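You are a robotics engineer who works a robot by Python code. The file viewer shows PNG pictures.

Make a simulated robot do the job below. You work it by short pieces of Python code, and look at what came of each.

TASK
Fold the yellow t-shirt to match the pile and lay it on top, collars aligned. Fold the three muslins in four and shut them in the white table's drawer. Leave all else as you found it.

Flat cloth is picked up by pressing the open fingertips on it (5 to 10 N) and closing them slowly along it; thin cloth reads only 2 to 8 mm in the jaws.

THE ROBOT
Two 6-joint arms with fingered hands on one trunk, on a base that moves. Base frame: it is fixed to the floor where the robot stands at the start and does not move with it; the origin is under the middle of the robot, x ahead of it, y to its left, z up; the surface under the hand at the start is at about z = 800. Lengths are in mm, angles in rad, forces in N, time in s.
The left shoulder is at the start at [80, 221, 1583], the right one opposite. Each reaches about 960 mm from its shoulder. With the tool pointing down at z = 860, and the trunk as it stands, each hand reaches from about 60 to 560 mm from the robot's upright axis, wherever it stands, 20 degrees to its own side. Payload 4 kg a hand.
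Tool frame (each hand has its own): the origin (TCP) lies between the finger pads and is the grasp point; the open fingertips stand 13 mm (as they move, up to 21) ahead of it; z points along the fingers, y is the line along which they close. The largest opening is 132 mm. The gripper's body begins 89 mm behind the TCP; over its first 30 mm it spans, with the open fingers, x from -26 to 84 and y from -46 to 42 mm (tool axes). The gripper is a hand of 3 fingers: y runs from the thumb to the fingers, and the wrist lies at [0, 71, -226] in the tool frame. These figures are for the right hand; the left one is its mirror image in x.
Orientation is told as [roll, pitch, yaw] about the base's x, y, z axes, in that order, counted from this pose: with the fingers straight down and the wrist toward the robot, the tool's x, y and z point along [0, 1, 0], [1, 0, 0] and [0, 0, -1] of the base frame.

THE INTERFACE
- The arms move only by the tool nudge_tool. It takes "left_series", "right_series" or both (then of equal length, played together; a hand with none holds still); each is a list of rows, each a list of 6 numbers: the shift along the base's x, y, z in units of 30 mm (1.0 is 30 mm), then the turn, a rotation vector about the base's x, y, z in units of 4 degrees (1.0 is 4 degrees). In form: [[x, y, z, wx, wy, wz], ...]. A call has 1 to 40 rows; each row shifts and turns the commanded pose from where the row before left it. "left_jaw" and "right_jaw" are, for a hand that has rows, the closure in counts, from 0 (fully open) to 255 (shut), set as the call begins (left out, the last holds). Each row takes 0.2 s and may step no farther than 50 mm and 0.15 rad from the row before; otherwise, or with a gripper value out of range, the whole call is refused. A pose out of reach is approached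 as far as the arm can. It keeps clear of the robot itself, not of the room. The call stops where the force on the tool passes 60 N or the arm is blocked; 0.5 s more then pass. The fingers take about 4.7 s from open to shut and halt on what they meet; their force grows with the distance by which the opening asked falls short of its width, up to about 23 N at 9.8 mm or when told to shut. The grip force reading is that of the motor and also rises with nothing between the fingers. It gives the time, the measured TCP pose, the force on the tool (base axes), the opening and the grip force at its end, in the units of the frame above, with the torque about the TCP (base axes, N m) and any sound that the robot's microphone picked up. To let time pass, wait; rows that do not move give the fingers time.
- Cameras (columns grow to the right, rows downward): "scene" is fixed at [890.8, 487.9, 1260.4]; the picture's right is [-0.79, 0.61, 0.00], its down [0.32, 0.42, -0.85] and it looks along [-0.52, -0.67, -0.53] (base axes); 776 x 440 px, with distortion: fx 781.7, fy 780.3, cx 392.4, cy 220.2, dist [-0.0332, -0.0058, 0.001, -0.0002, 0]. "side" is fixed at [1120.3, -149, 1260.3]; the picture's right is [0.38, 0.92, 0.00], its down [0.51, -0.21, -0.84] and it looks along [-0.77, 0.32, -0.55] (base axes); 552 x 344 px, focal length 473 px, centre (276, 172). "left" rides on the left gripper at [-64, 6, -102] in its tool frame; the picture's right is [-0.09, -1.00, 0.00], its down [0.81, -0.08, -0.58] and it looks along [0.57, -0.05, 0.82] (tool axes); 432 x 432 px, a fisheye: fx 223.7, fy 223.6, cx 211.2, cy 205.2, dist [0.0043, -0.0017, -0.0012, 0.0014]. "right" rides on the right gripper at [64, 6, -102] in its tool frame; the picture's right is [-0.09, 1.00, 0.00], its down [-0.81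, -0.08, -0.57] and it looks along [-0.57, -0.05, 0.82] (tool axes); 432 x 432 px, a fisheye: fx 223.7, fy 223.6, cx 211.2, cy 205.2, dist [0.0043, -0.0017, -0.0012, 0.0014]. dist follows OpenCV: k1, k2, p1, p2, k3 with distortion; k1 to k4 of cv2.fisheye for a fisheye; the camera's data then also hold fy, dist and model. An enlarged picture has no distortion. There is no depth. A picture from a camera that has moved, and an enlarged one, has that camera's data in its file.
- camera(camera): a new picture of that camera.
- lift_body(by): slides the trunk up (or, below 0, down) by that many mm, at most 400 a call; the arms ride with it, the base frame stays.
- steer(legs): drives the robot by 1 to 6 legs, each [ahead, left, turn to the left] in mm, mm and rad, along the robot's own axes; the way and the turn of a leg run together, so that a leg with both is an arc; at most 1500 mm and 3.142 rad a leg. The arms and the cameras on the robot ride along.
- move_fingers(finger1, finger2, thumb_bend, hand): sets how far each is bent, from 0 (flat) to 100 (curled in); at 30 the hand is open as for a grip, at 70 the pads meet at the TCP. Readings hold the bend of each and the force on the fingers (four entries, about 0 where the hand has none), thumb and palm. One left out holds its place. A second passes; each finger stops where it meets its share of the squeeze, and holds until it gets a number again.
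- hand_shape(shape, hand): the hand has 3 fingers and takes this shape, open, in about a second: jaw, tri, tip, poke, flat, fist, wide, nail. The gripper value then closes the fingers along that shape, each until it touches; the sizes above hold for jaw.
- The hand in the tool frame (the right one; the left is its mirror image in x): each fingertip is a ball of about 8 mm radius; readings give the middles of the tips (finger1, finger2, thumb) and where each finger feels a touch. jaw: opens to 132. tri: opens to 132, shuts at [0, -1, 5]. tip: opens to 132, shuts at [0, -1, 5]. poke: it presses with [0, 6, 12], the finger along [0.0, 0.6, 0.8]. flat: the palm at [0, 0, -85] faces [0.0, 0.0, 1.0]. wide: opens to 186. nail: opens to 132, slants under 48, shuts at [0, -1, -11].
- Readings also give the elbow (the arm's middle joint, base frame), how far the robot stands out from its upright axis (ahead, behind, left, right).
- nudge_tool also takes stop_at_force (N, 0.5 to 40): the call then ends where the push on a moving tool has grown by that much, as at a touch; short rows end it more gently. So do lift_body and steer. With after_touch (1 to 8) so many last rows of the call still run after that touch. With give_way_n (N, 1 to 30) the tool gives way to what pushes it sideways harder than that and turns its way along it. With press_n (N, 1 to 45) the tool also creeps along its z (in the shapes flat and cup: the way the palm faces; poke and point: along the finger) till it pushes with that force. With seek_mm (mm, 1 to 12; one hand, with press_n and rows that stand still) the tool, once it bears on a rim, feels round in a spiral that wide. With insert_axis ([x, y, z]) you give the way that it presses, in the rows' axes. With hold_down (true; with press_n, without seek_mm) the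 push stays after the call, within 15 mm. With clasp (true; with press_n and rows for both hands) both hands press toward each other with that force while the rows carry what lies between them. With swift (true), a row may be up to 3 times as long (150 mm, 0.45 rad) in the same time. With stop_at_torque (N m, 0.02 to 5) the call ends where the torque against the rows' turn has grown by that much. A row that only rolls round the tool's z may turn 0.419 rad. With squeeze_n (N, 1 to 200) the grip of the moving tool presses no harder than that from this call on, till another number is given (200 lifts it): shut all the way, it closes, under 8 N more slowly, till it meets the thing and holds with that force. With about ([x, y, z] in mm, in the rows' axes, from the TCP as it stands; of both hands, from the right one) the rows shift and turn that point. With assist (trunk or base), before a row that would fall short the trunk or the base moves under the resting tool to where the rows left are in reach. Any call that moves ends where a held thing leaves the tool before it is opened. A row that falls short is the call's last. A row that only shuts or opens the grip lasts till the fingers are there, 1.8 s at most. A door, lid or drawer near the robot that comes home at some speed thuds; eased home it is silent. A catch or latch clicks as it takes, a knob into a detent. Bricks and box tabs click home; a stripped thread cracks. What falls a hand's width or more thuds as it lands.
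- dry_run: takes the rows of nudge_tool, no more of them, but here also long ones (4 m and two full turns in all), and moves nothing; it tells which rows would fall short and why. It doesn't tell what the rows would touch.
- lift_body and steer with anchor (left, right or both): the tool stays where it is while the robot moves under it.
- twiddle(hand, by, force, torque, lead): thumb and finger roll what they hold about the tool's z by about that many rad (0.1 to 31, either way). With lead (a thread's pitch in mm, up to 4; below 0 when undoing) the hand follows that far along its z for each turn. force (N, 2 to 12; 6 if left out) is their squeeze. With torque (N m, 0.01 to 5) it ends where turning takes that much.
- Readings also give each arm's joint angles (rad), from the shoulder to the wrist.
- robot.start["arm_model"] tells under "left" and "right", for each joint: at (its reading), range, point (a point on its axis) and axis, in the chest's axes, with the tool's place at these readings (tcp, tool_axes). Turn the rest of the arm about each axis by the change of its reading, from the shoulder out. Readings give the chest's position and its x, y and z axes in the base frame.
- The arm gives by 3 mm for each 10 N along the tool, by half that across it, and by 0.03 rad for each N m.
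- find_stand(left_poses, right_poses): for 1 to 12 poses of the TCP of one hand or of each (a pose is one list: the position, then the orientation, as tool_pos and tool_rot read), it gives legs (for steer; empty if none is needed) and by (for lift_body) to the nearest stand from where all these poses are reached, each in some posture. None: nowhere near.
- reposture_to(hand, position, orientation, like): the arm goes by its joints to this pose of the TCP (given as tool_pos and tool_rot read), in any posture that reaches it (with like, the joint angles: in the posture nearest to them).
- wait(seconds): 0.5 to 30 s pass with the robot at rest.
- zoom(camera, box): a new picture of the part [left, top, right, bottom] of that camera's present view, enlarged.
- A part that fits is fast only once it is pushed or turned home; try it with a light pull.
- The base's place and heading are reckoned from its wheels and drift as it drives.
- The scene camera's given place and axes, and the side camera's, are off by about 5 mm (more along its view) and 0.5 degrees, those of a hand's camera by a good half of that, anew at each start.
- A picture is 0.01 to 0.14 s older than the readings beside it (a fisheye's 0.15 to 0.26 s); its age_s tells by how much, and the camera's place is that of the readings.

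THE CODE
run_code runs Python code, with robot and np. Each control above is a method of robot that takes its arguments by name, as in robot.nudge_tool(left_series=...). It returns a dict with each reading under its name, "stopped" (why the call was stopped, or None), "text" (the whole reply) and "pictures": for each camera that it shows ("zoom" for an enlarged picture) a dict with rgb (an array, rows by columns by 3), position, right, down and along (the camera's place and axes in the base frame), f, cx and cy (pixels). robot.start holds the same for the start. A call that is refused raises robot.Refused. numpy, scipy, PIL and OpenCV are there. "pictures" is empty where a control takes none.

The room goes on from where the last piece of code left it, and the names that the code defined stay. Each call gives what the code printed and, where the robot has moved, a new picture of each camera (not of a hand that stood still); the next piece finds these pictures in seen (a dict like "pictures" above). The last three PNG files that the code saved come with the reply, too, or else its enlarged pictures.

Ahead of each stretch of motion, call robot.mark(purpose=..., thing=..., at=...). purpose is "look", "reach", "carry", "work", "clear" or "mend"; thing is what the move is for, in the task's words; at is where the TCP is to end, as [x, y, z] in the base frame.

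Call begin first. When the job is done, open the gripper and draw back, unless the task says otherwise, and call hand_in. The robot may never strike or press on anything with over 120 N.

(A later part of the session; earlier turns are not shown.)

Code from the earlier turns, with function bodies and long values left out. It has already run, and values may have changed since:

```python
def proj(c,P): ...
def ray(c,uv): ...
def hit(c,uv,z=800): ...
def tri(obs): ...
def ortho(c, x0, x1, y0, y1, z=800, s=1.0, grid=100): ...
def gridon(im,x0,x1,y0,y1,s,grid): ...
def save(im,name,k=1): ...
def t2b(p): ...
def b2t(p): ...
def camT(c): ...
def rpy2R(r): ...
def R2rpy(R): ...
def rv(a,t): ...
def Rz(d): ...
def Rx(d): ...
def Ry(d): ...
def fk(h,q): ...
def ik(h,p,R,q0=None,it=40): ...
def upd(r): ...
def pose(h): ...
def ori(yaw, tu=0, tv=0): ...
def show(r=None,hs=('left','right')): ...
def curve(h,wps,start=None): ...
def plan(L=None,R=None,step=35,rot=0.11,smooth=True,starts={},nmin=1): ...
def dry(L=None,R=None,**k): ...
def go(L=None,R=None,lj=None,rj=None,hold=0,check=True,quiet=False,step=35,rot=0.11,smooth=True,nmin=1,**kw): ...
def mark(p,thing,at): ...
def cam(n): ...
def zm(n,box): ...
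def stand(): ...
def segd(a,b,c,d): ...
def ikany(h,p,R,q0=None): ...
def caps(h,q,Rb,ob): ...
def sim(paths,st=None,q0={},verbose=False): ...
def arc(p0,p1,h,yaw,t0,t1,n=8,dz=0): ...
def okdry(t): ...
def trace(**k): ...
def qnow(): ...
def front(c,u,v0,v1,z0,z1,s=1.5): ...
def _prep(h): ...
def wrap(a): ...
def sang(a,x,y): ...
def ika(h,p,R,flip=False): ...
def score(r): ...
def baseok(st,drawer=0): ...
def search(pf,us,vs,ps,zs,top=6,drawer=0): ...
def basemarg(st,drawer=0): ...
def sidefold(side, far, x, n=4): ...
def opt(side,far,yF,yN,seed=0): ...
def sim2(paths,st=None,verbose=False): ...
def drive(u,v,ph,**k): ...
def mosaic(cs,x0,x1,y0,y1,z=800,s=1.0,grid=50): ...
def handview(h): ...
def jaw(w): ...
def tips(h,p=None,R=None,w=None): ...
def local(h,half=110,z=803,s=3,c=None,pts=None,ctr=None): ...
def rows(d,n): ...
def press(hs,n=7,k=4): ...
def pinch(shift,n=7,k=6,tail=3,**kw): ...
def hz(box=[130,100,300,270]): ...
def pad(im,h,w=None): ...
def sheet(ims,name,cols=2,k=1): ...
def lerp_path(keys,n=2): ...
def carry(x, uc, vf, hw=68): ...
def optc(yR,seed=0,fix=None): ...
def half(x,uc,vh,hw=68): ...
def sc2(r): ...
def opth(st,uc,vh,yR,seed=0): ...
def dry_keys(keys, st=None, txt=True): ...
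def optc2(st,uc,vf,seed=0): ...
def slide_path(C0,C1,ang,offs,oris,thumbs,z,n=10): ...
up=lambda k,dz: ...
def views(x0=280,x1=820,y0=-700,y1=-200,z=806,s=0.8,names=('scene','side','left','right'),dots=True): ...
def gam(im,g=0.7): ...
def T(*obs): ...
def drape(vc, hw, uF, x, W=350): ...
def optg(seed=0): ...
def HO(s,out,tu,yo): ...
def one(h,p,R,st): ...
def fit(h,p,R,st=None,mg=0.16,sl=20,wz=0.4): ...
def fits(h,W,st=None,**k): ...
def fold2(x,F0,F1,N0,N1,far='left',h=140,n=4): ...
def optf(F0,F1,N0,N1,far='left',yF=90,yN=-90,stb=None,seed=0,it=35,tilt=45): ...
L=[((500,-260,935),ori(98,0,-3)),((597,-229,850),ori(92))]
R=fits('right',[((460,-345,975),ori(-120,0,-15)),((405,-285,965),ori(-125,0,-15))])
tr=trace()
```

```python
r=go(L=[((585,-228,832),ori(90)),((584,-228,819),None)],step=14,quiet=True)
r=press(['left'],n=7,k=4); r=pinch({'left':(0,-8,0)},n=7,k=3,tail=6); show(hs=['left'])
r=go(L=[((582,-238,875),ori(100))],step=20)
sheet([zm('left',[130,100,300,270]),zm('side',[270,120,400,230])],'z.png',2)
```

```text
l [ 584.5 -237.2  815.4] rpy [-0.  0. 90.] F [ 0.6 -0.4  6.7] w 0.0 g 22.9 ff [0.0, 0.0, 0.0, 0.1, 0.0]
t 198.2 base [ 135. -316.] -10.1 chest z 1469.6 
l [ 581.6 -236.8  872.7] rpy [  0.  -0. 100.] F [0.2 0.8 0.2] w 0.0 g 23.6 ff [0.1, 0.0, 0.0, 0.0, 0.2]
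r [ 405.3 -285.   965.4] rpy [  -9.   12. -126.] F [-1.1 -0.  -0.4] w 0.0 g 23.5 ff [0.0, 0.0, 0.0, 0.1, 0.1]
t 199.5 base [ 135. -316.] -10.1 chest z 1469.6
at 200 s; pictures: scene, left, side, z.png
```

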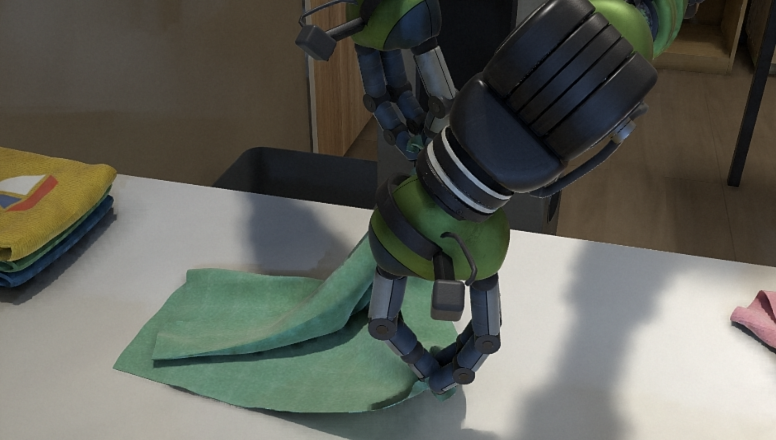

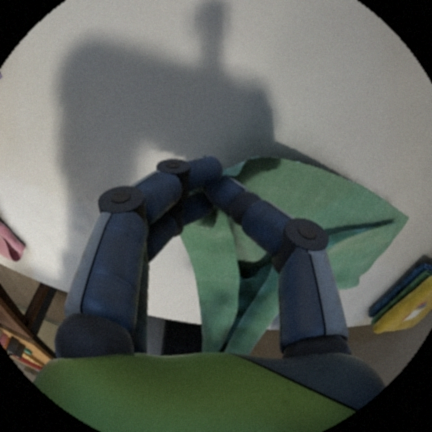

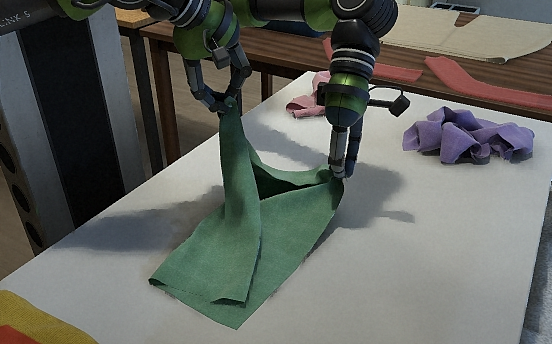

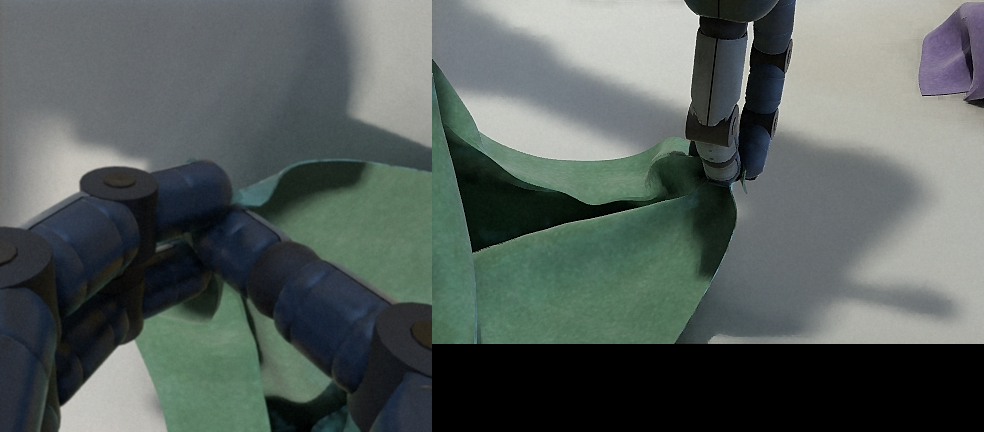

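```python
mark('work','green muslin, spread it',(670,-240,1180))
L=fits('left',[((600,-225,1020),ori(125,-8,5)),((670,-240,1180),ori(150,-22,12))])
R=fits('right',[((500,-420,1060),ori(-138,-8,-10)),((670,-525,1180),ori(-150,-22,-12))])
plan(L,R); print(sim2(trace()))
r=go(L,R,step=30)
r=upd(robot.wait(seconds=0.7)); show()
```

```text
fit l [ 670 -240 1180] [ -0.   5. -11.]
  fit r [ 500 -420 1060] [1. 3. 4.]
{'slack': 228, 'marg': 0.15, 'gap': 74, 'body': 44, 'vmin': -665, 'zlow': 940}
l [ 670.6 -240.4 1180.6] rpy [  3.  21. 140.] F [ 1.2  0.6 -1.5] w 0.0 g 23.2 ff [0.0, 0.0, 0.1, 0.0, 0.0]
r [ 669.5 -524.6 1180. ] rpy [   1.   25. -150.] F [-1.4  1.1 -0.4] w 0.0 g 22.9 ff [0.0, 0.0, 0.1, 0.0, 0.0]
t 203.3 base [ 135. -316.] -10.1 chest z 1469.6 
l [ 670.8 -240.3 1180.3] rpy [  3.  21. 140.] F [ 1.4  0.6 -1.7] w 0.0 g 22.9 ff [0.1, 0.0, 0.1, 0.0, 0.0]
r [ 670.1 -524.8 1180. ] rpy [   1.   25. -150.] F [-1.4  1.2 -0.7] w 0.0 g 23.9 ff [0.1, 0.0, 0.1, 0.0, 0.1]
t 204.1 base [ 135. -316.] -10.1 chest z 1469.6
at 204 s; pictures: scene, right, left, side
```

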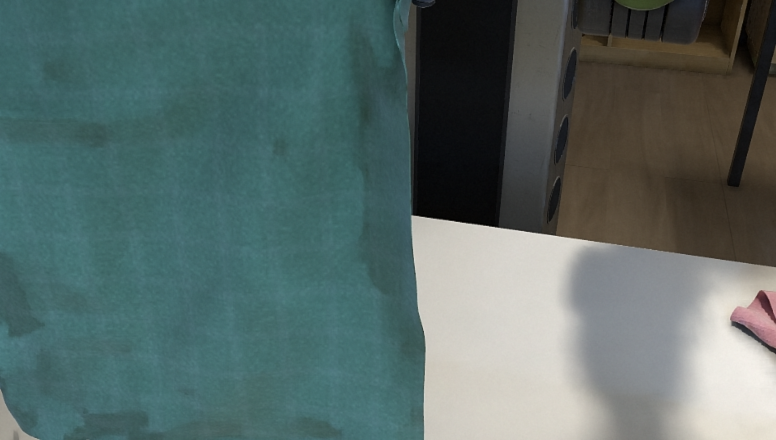

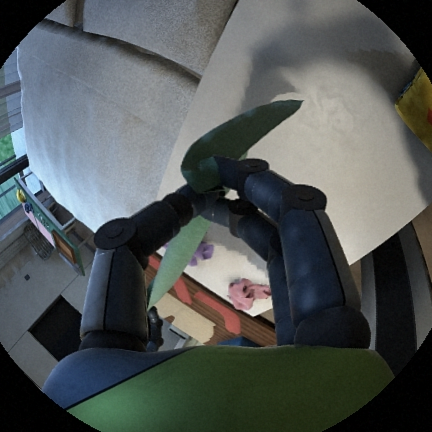

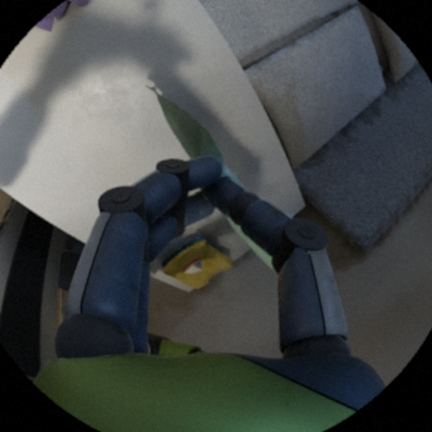

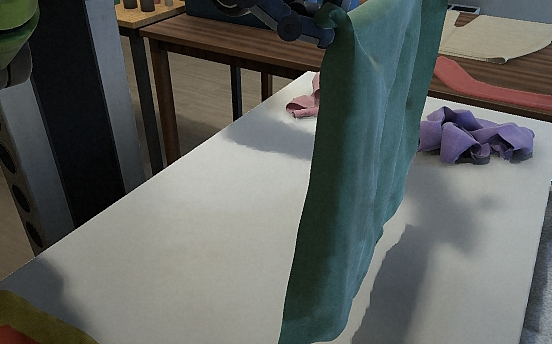

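```python
Z1=zm('side',[270,0,470,110]);Z2=zm('right',[160,80,320,240]);Z3=zm('left',[130,70,300,240]);Z4=zm('scene',[330,0,480,100])
sheet([Z1,Z2,Z4,Z3],'z.png',2)
sc,sd,cl,cr=[cam(n) for n in ('scene','side','left','right')]
for z in (860,880,900): print(z,hit(cr,(302,101),z).round(),hit(cl,(150,85),z).round(),hit(sd,(280,343),z).round(),hit(sd,(402,198),z).round())
```

```text
860 [ 653. -543.  860.] [ 685. -231.  860.] [ 656. -534.  860.] [ 684. -236.  860.]
880 [ 653. -546.  880.] [ 685. -228.  880.] [ 664. -547.  880.] [ 690. -264.  880.]
900 [ 654. -549.  900.] [ 685. -224.  900.] [ 671. -560.  900.] [ 696. -292.  900.]
at 206 s; pictures: z.png
```

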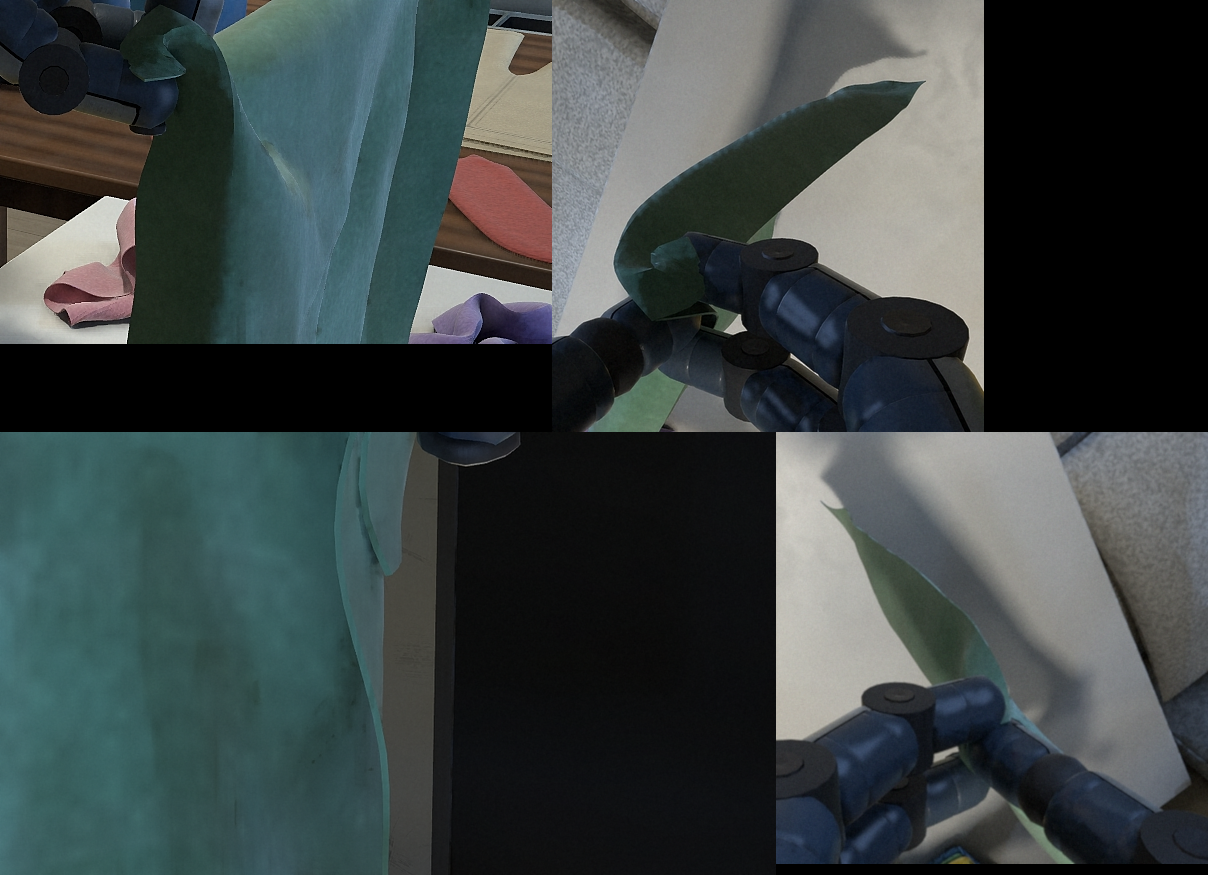

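```python
mark('work','green muslin, lay it out and fold it in half',(585,-222,828))
def lay(P,vl,vr,dl=0,dr=0):
    L=fits('left',[((u,vl,z+dl),ori(y,tu,o)) for u,z,(y,tu,o) in P]); R=fits('right',[((u,vr,z+dr),ori(-y,tu,-o)) for u,z,(y,tu,o) in P])
    plan(L,R); print(sim2(trace())); return L,R
L,R=lay([(680,1150,(146,-18,12)),(645,1112,(146,-14,12)),(555,1072,(148,-6,12)),(470,1040,(148,2,12)),(432,1020,(148,6,12)),(425,965,(148,10,12))],-222,-526)
r=go(L,R,step=25)
sheet(views(330,700,-620,-150,z=802,s=1.6,names=('scene','side')),'o.png')
```

```text
fit l [ 555 -222 1072] [ -4.   8. -12.]
  fit l [ 470 -222 1040] [ -8.  12. -16.]
  fit l [ 432 -222 1020] [ -9.  13. -16.]
  fit l [ 425 -222  965] [-1.  2. -2.]
{'slack': 308, 'marg': 0.14, 'gap': 243, 'body': 24, 'vmin': -675, 'zlow': 1023}
l [ 424.2 -223.   965.4] rpy [ 18.  -3. 146.] F [ 0.8 -7.2  0.7] w 0.0 g 23.0 ff [0.1, 0.1, 0.0, 0.0, 0.0]
r [ 424.4 -523.8  964.8] rpy [ -15.   -2. -148.] F [-1.   8.1  0. ] w 0.0 g 22.7 ff [0.0, 0.1, 0.0, 0.1, 0.0]
t 209.9 base [ 135. -316.] -10.1 chest z 1469.6
at 210 s; pictures: scene, right, left, side, o.png
```

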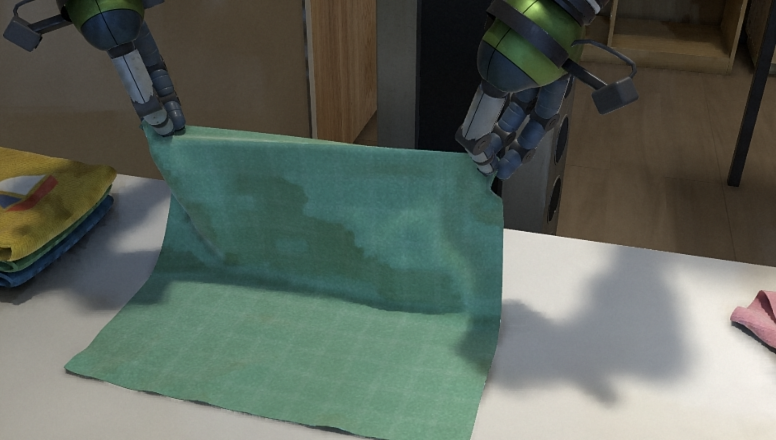

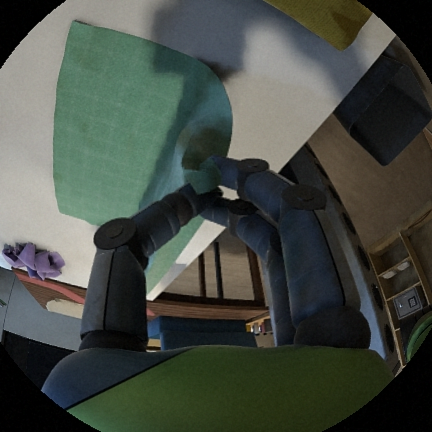

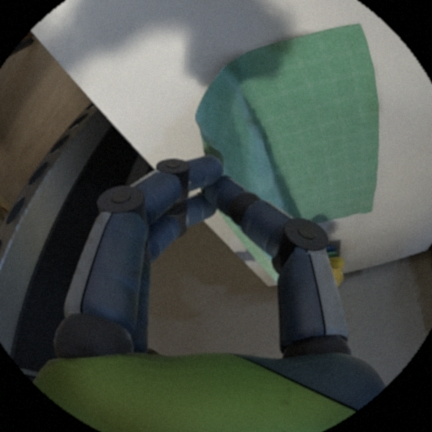

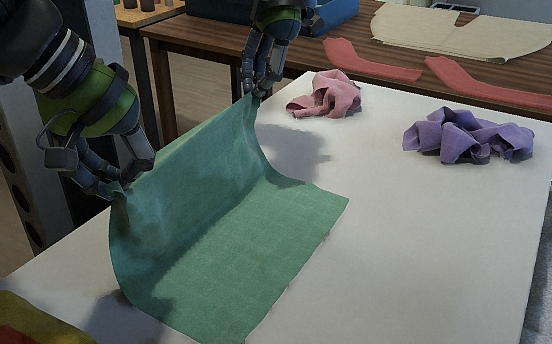

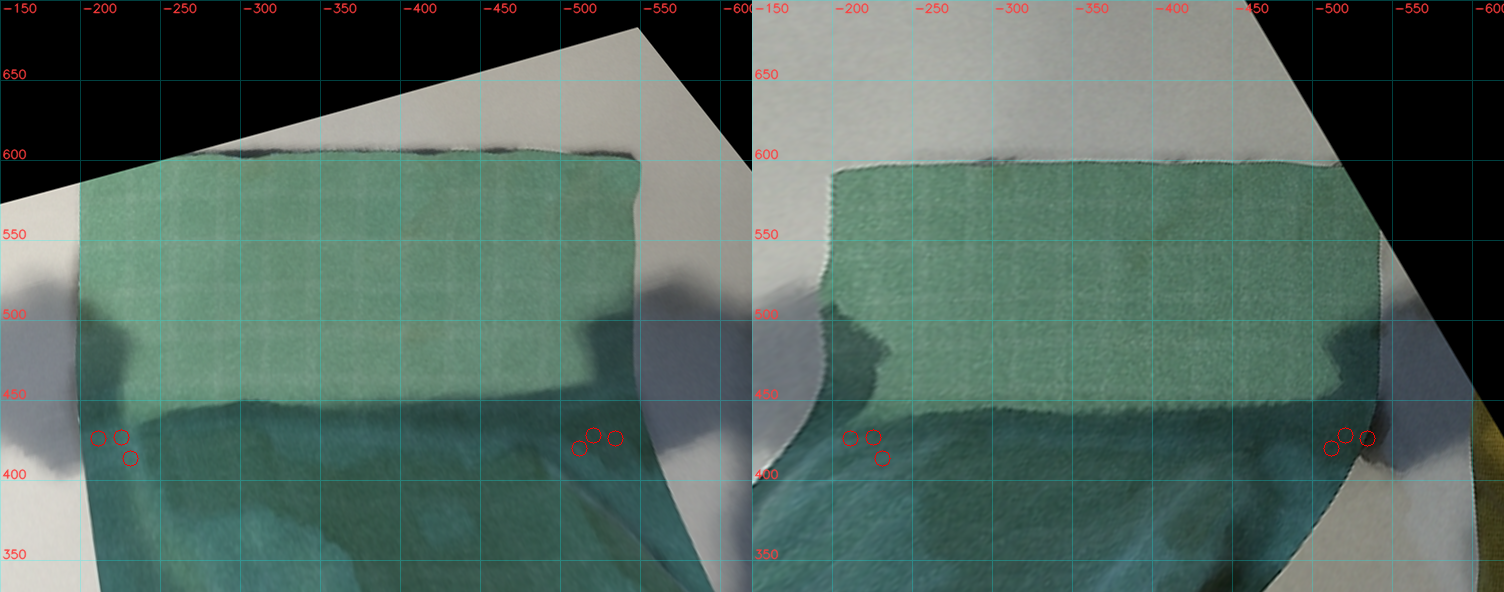

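```python
L,R=lay([(440,945,(150,14,10)),(490,920,(152,22,8)),(535,875,(154,30,6)),(556,829,(155,38,5))],-224.5,-523)
r=go(L,R,step=20)
sheet(views(330,700,-620,-150,z=804,s=1.6,names=('scene','side'))+[zm('left',[140,90,330,280]),zm('right',[120,90,310,280])],'o.png')
```

```text
fit l [ 440. -224.  945.] [-1. -0. -3.]
  fit l [ 490. -224.  920.] [-2. -1. -6.]
  fit l [ 535. -224.  875.] [-2. -1. -8.]
  fit l [ 556. -224.  829.] [-2. -1. -7.]
{'slack': 86, 'marg': 0.16, 'gap': 216, 'body': 36, 'vmin': -669, 'zlow': 867}
l [ 556.  -225.   828.5] rpy [ 25. -30. 141.] F [-0.4 -5.5  1.7] w 0.0 g 22.5 ff [0.1, 0.0, 0.0, 0.0, 0.0]
r [ 556.4 -523.1  829.5] rpy [ -23.  -31. -148.] F [-0.5  6.9 -0.2] w 0.0 g 22.6 ff [0.1, 0.0, 0.0, 0.1, 0.0]
t 212.6 base [ 135. -316.] -10.1 chest z 1469.6
at 213 s; pictures: scene, right, left, side, o.png
```

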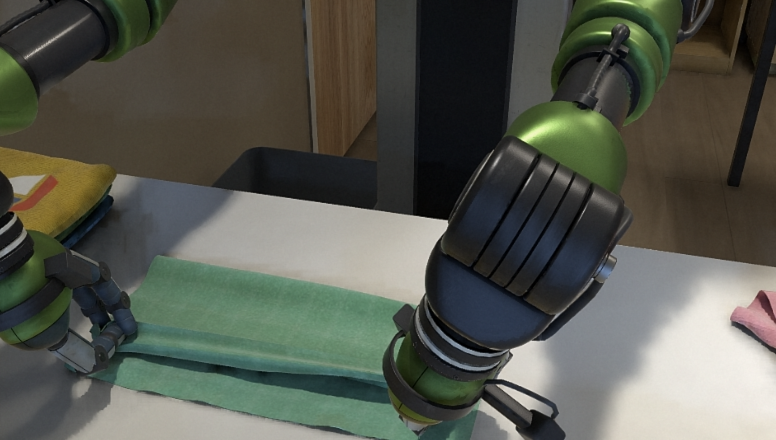

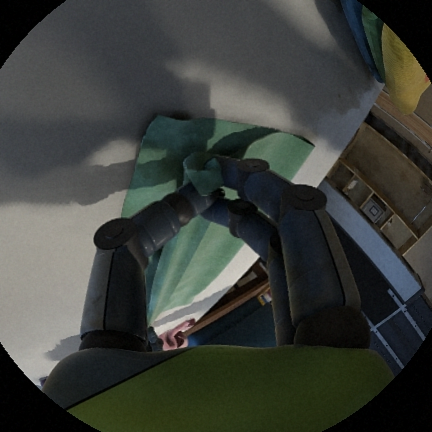

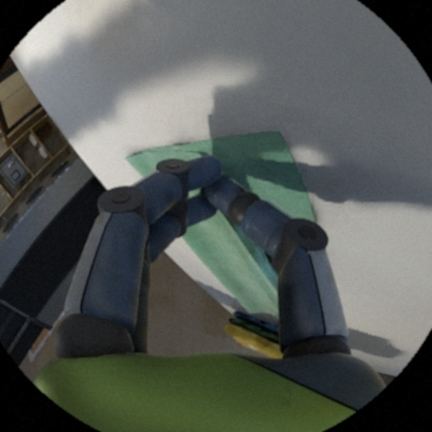

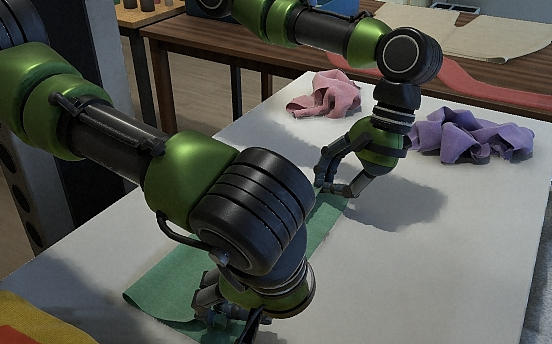

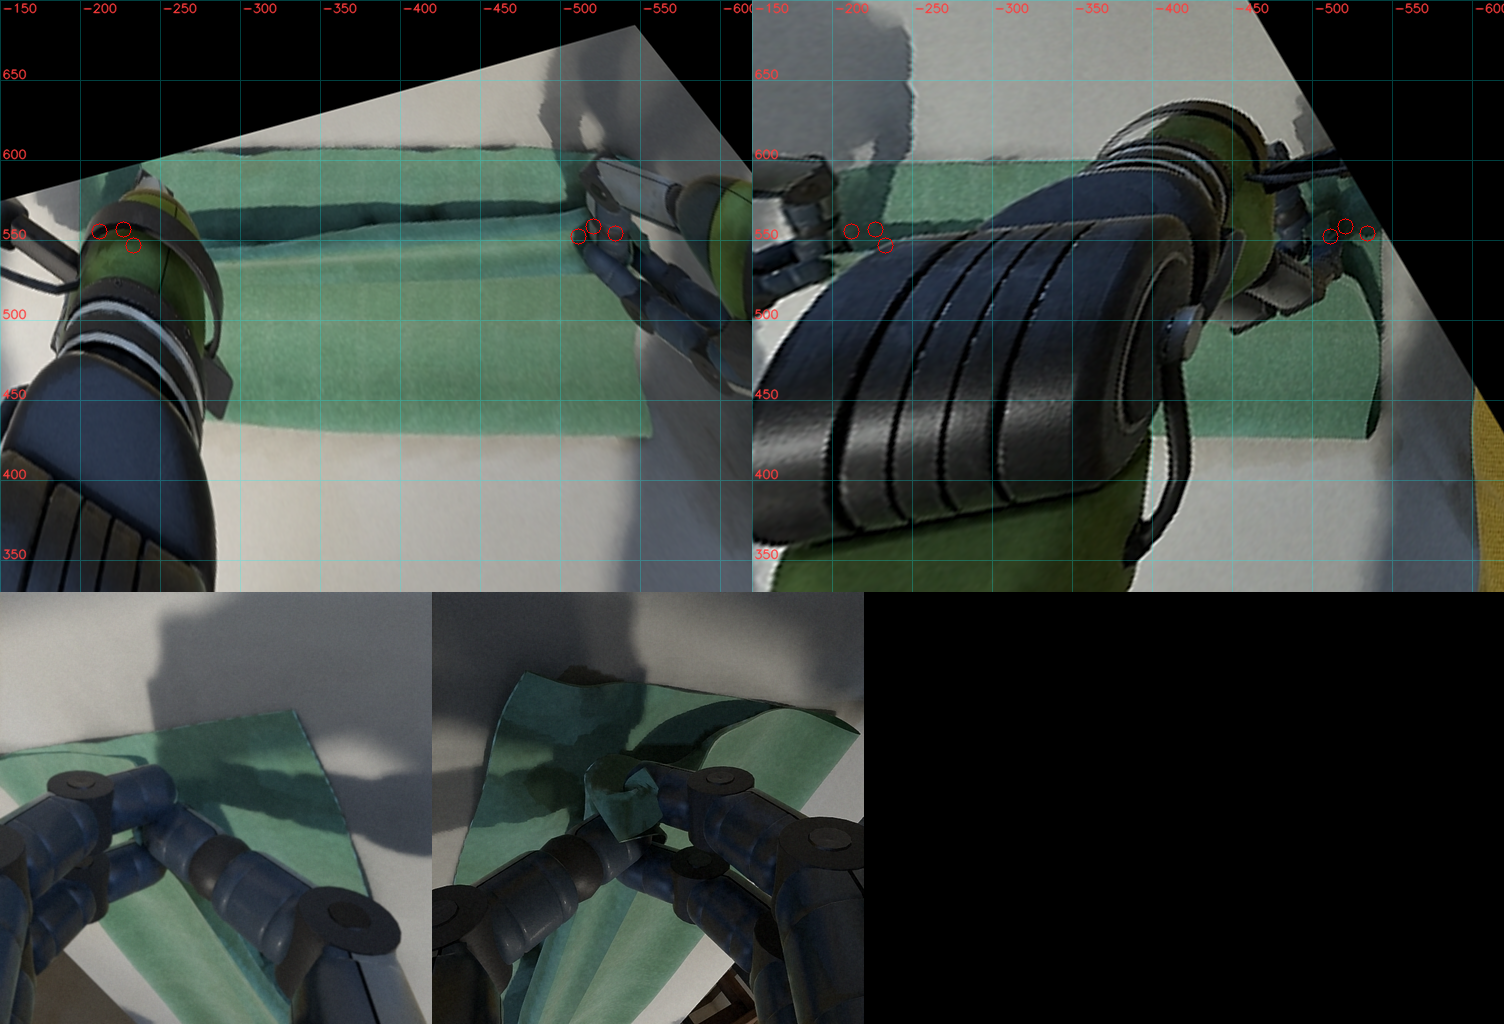

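```python
pl,Rl=pose('left'); pr,Rr=pose('right')
r=go([(pl+[6,-4,-1],None)],[(pr+[6,4,-1],None)],nmin=2,quiet=True)
mark('clear','green muslin',(630,-215,875))
pl,Rl=pose('left'); pr,Rr=pose('right')
r=go([(pl+[1,0,1],None)],[(pr+[1,0,1],None)],lj=jaw(20),rj=jaw(20),nmin=2,hold=2,quiet=True)
L=fits('left',[((580,-225,826),ori(146,20,3)),((602,-222,822),ori(144,3,0)),((628,-218,822),ori(144)),((632,-218,875),ori(135))])
R=fits('right',[((580,-524,827),ori(-150,20,-3)),((600,-528,825),ori(-148,3,0)),((622,-533,825),ori(-148)),((625,-533,875),ori(-135))])
r=go(L,R,step=16)
sheet([zm('scene',[40,230,520,440]),zm('side',[100,150,380,344])]+views(380,680,-620,-150,z=804,s=1.6,names=('left','right')),'o.png')
```

```text
l [ 632.4 -218.1  875.3] rpy [ -0.  -0. 135.] F [ 0.5  0.2 -0.2] w 20.0 g 0.0 ff [0.0, 0.0, 0.0, 0.0, 0.0]
r [ 625.  -533.2  875.8] rpy [   0.   -0. -135.] F [-0.7  0.2 -0.4] w 19.5 g 0.0 ff [0.0, 0.0, 0.1, 0.0, 0.0]
t 217.7 base [ 135. -316.] -10.1 chest z 1469.6
at 218 s; pictures: scene, right, left, side, o.png
```

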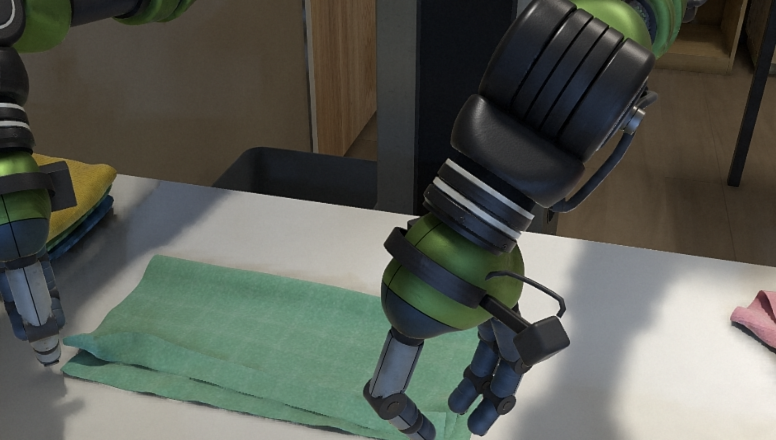

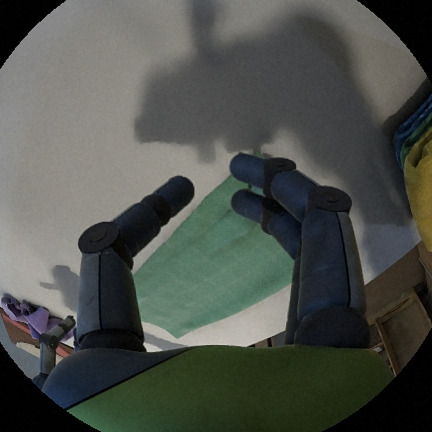

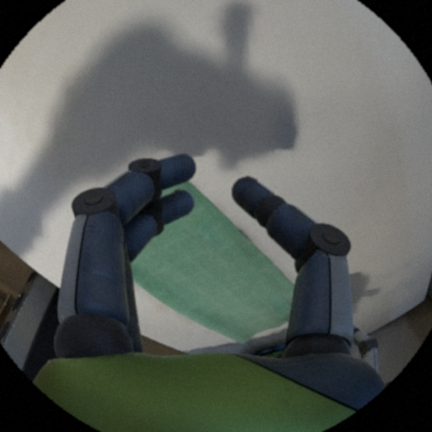

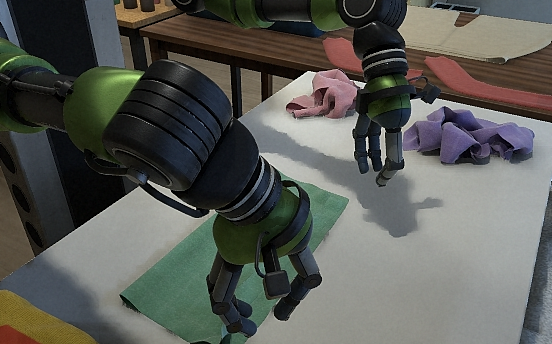

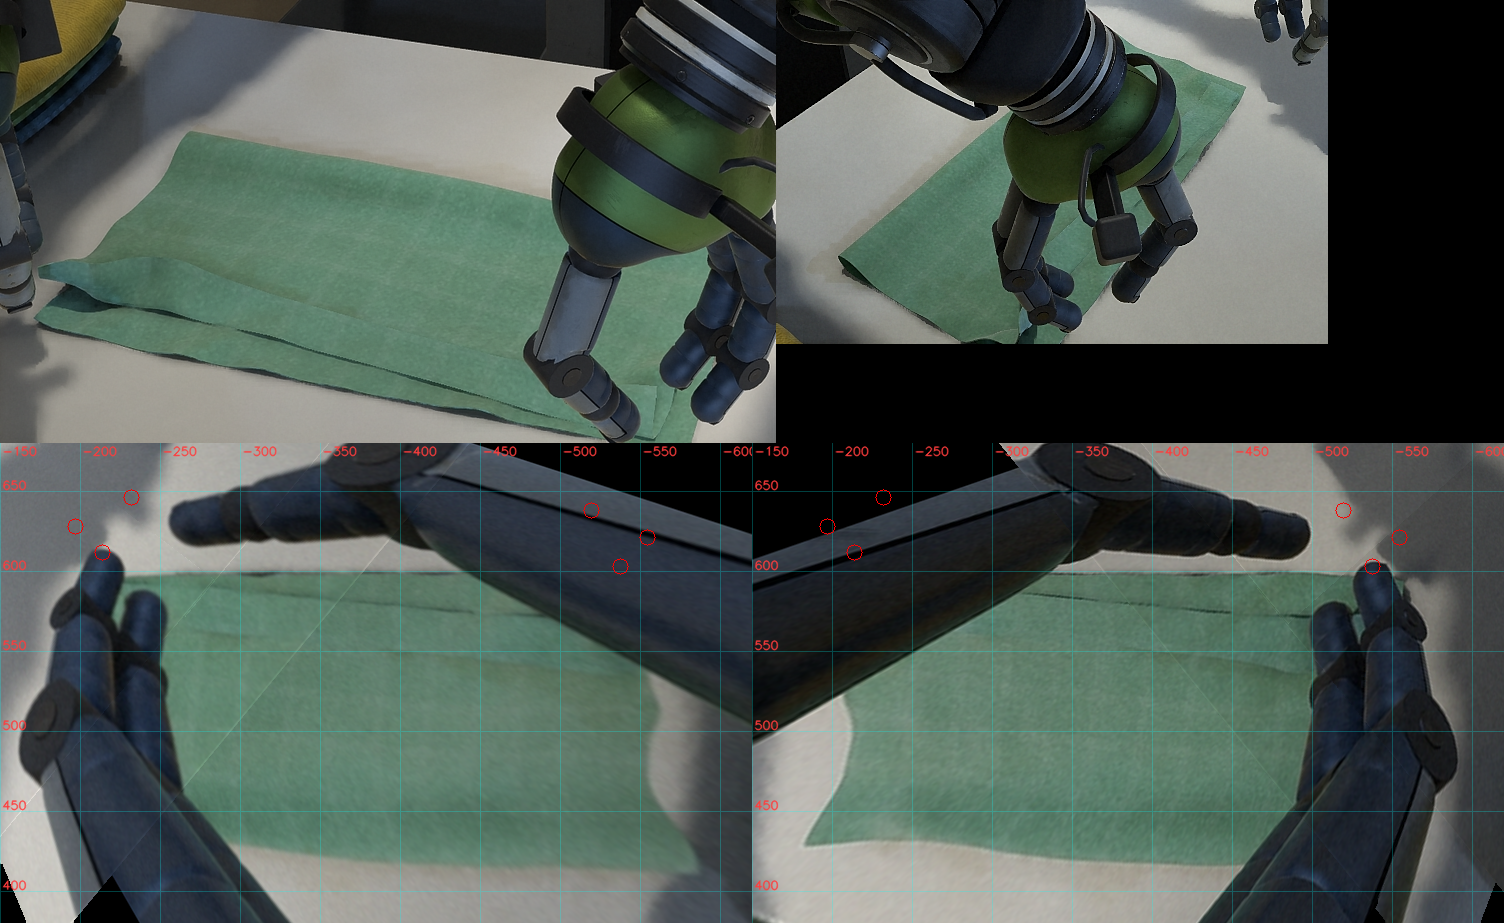

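```python
sheet([zm('scene',[390,385,490,440]),zm('scene',[50,320,190,410]),zm('side',[295,180,360,230]),zm('scene',[220,360,340,435])],'z.png',2)
```

```text
at 218 s; pictures: z.png
```

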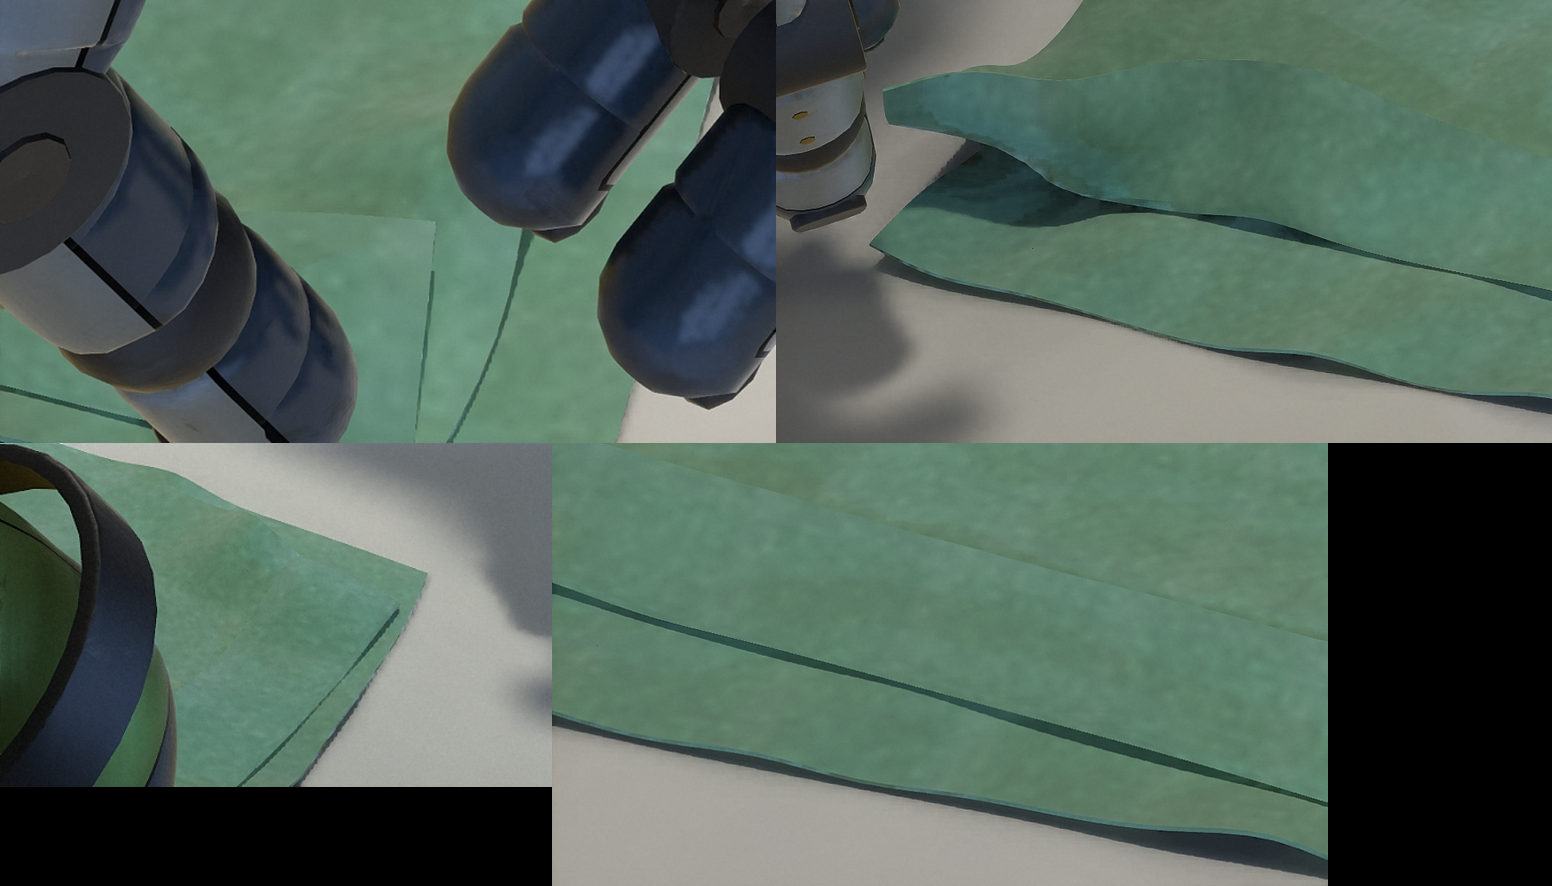

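```python
sheet([zm('side',[185,305,250,344]),zm('right',[222,135,292,205]),zm('left',[150,160,220,230]),zm('scene',[55,315,125,385])],'z.png',2)
```

```text
at 218 s; pictures: z.png
```

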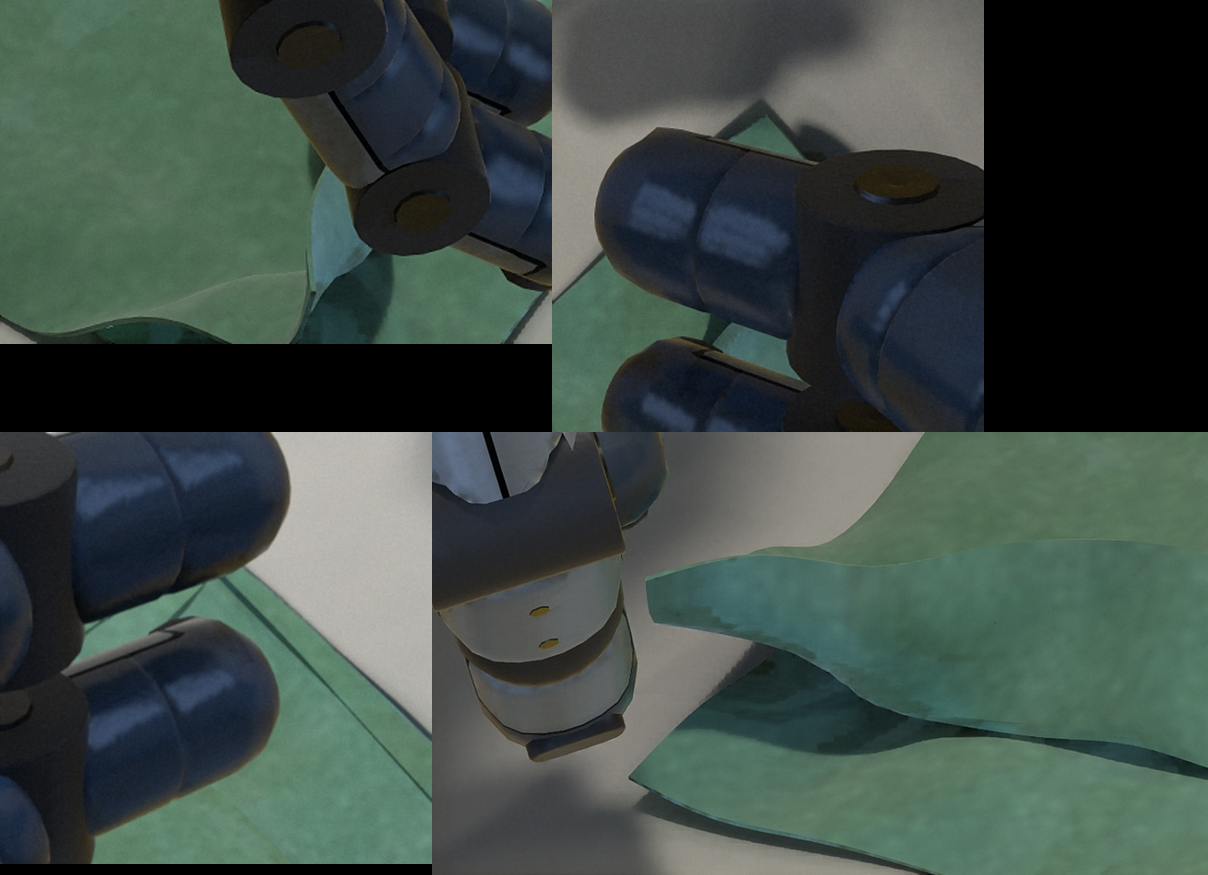

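```python
mark('mend','green muslin, stroke the turned-back edge open',(630,-245,820))
L=[((570,-240,860),ori(105)),((530,-248,835),ori(95)),((538,-248,820),None)]
R=[((550,-520,862),ori(-105)),((503,-514,835),ori(-95)),((511,-514,820),None)]
r=go(L,R,step=22,quiet=True)
r=go([((640,-244,820),None),((643,-243,865),None)],[((622,-518,820),None),((625,-519,865),None)],step=14)
sheet([zm('scene',[40,230,520,440]),zm('side',[100,150,380,344])]+views(380,680,-620,-150,z=804,s=1.6,names=('left','right')),'o.png')
```

```text
l [ 642.9 -243.2  865.2] rpy [ 0.  0. 95.] F [0.5 0.3 0.1] w 20.0 g 0.1 ff [0.0, 0.0, 0.0, 0.1, 0.0]
r [ 624.8 -519.   865. ] rpy [ -0.   0. -95.] F [-0.8 -0.1 -0.2] w 19.5 g 0.0 ff [0.1, 0.0, 0.0, 0.0, 0.0]
t 223.1 base [ 135. -316.] -10.1 chest z 1469.6
at 223 s; pictures: scene, right, left, side, o.png
```

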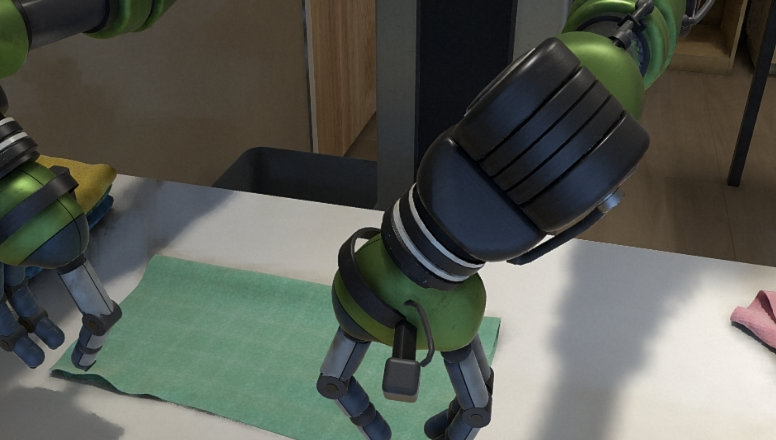

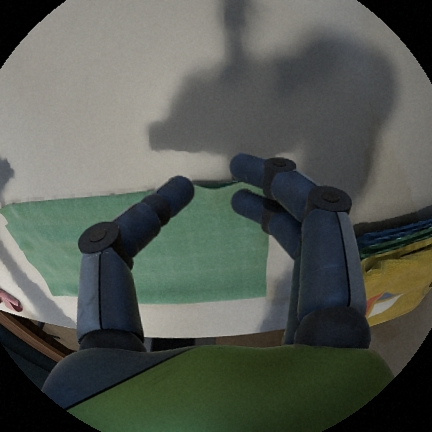

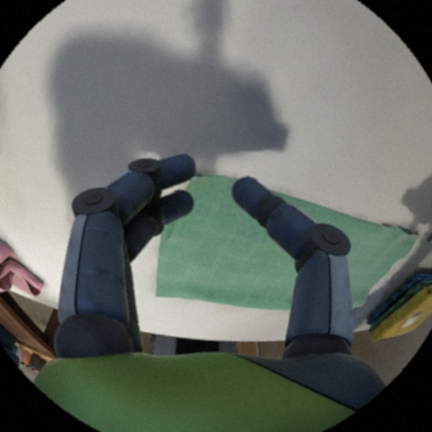

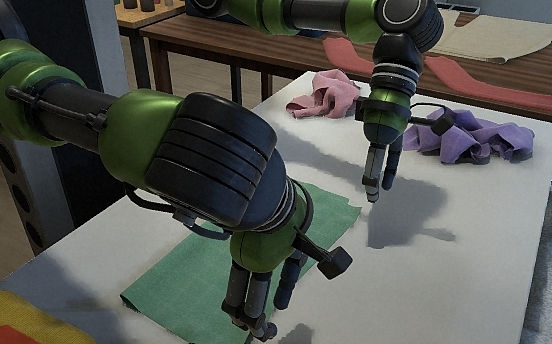

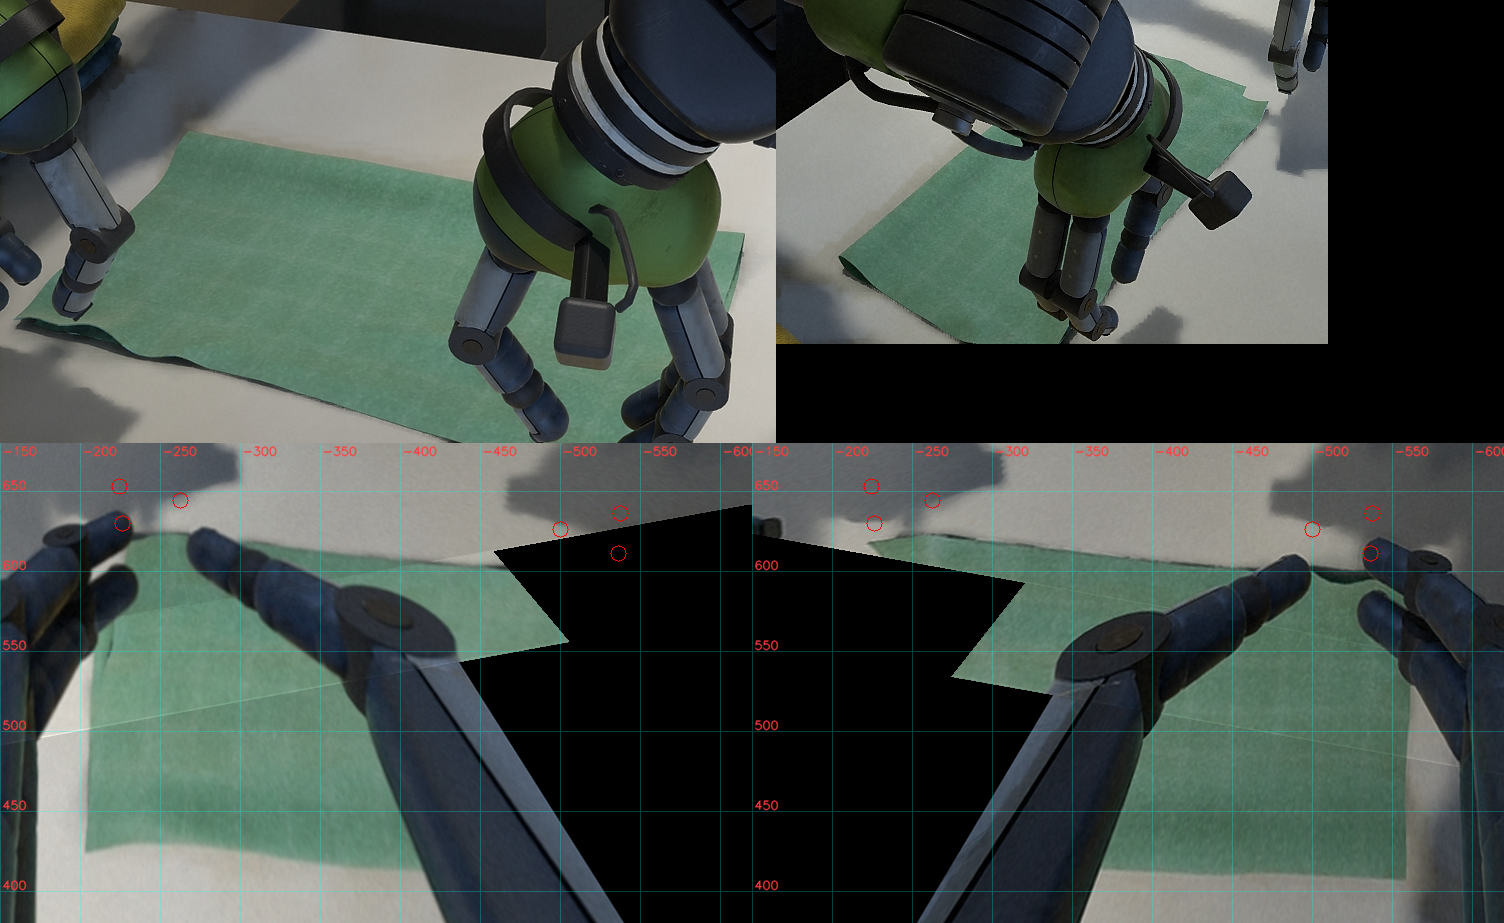

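```python
mark('reach','green muslin, corners of its left end',(578,-251,845))
L=[((520,-215,880),ori(100)),((457,-236,845),ori(104))]
R=[((605,-420,880),ori(-92)),((579,-251,845),ori(-90))]
plan(L,R); print(sim2(trace()))
r=go(L,R,lj=jaw(32),rj=jaw(32))
sheet([local('left'),local('right')],'o.png')
```

```text
{'slack': 109, 'marg': 0.38, 'gap': -5, 'body': 42, 'vmin': -652, 'zlow': 912}
l [ 457.5 -234.7  845.3] rpy [ -0.  -0. 104.] F [0.3 0.4 0.3] w 31.5 g 0.2 ff [0.0, 0.1, 0.1, 0.0, 0.0]
r [ 579.5 -250.1  845.1] rpy [  0.  -0. -90.] F [-0.6 -0.1 -0.1] w 31.2 g 0.1 ff [0.0, 0.0, 0.1, 0.1, 0.0]
t 225.5 base [ 135. -316.] -10.1 chest z 1469.6
at 225 s; pictures: scene, right, left, side, o.png
```

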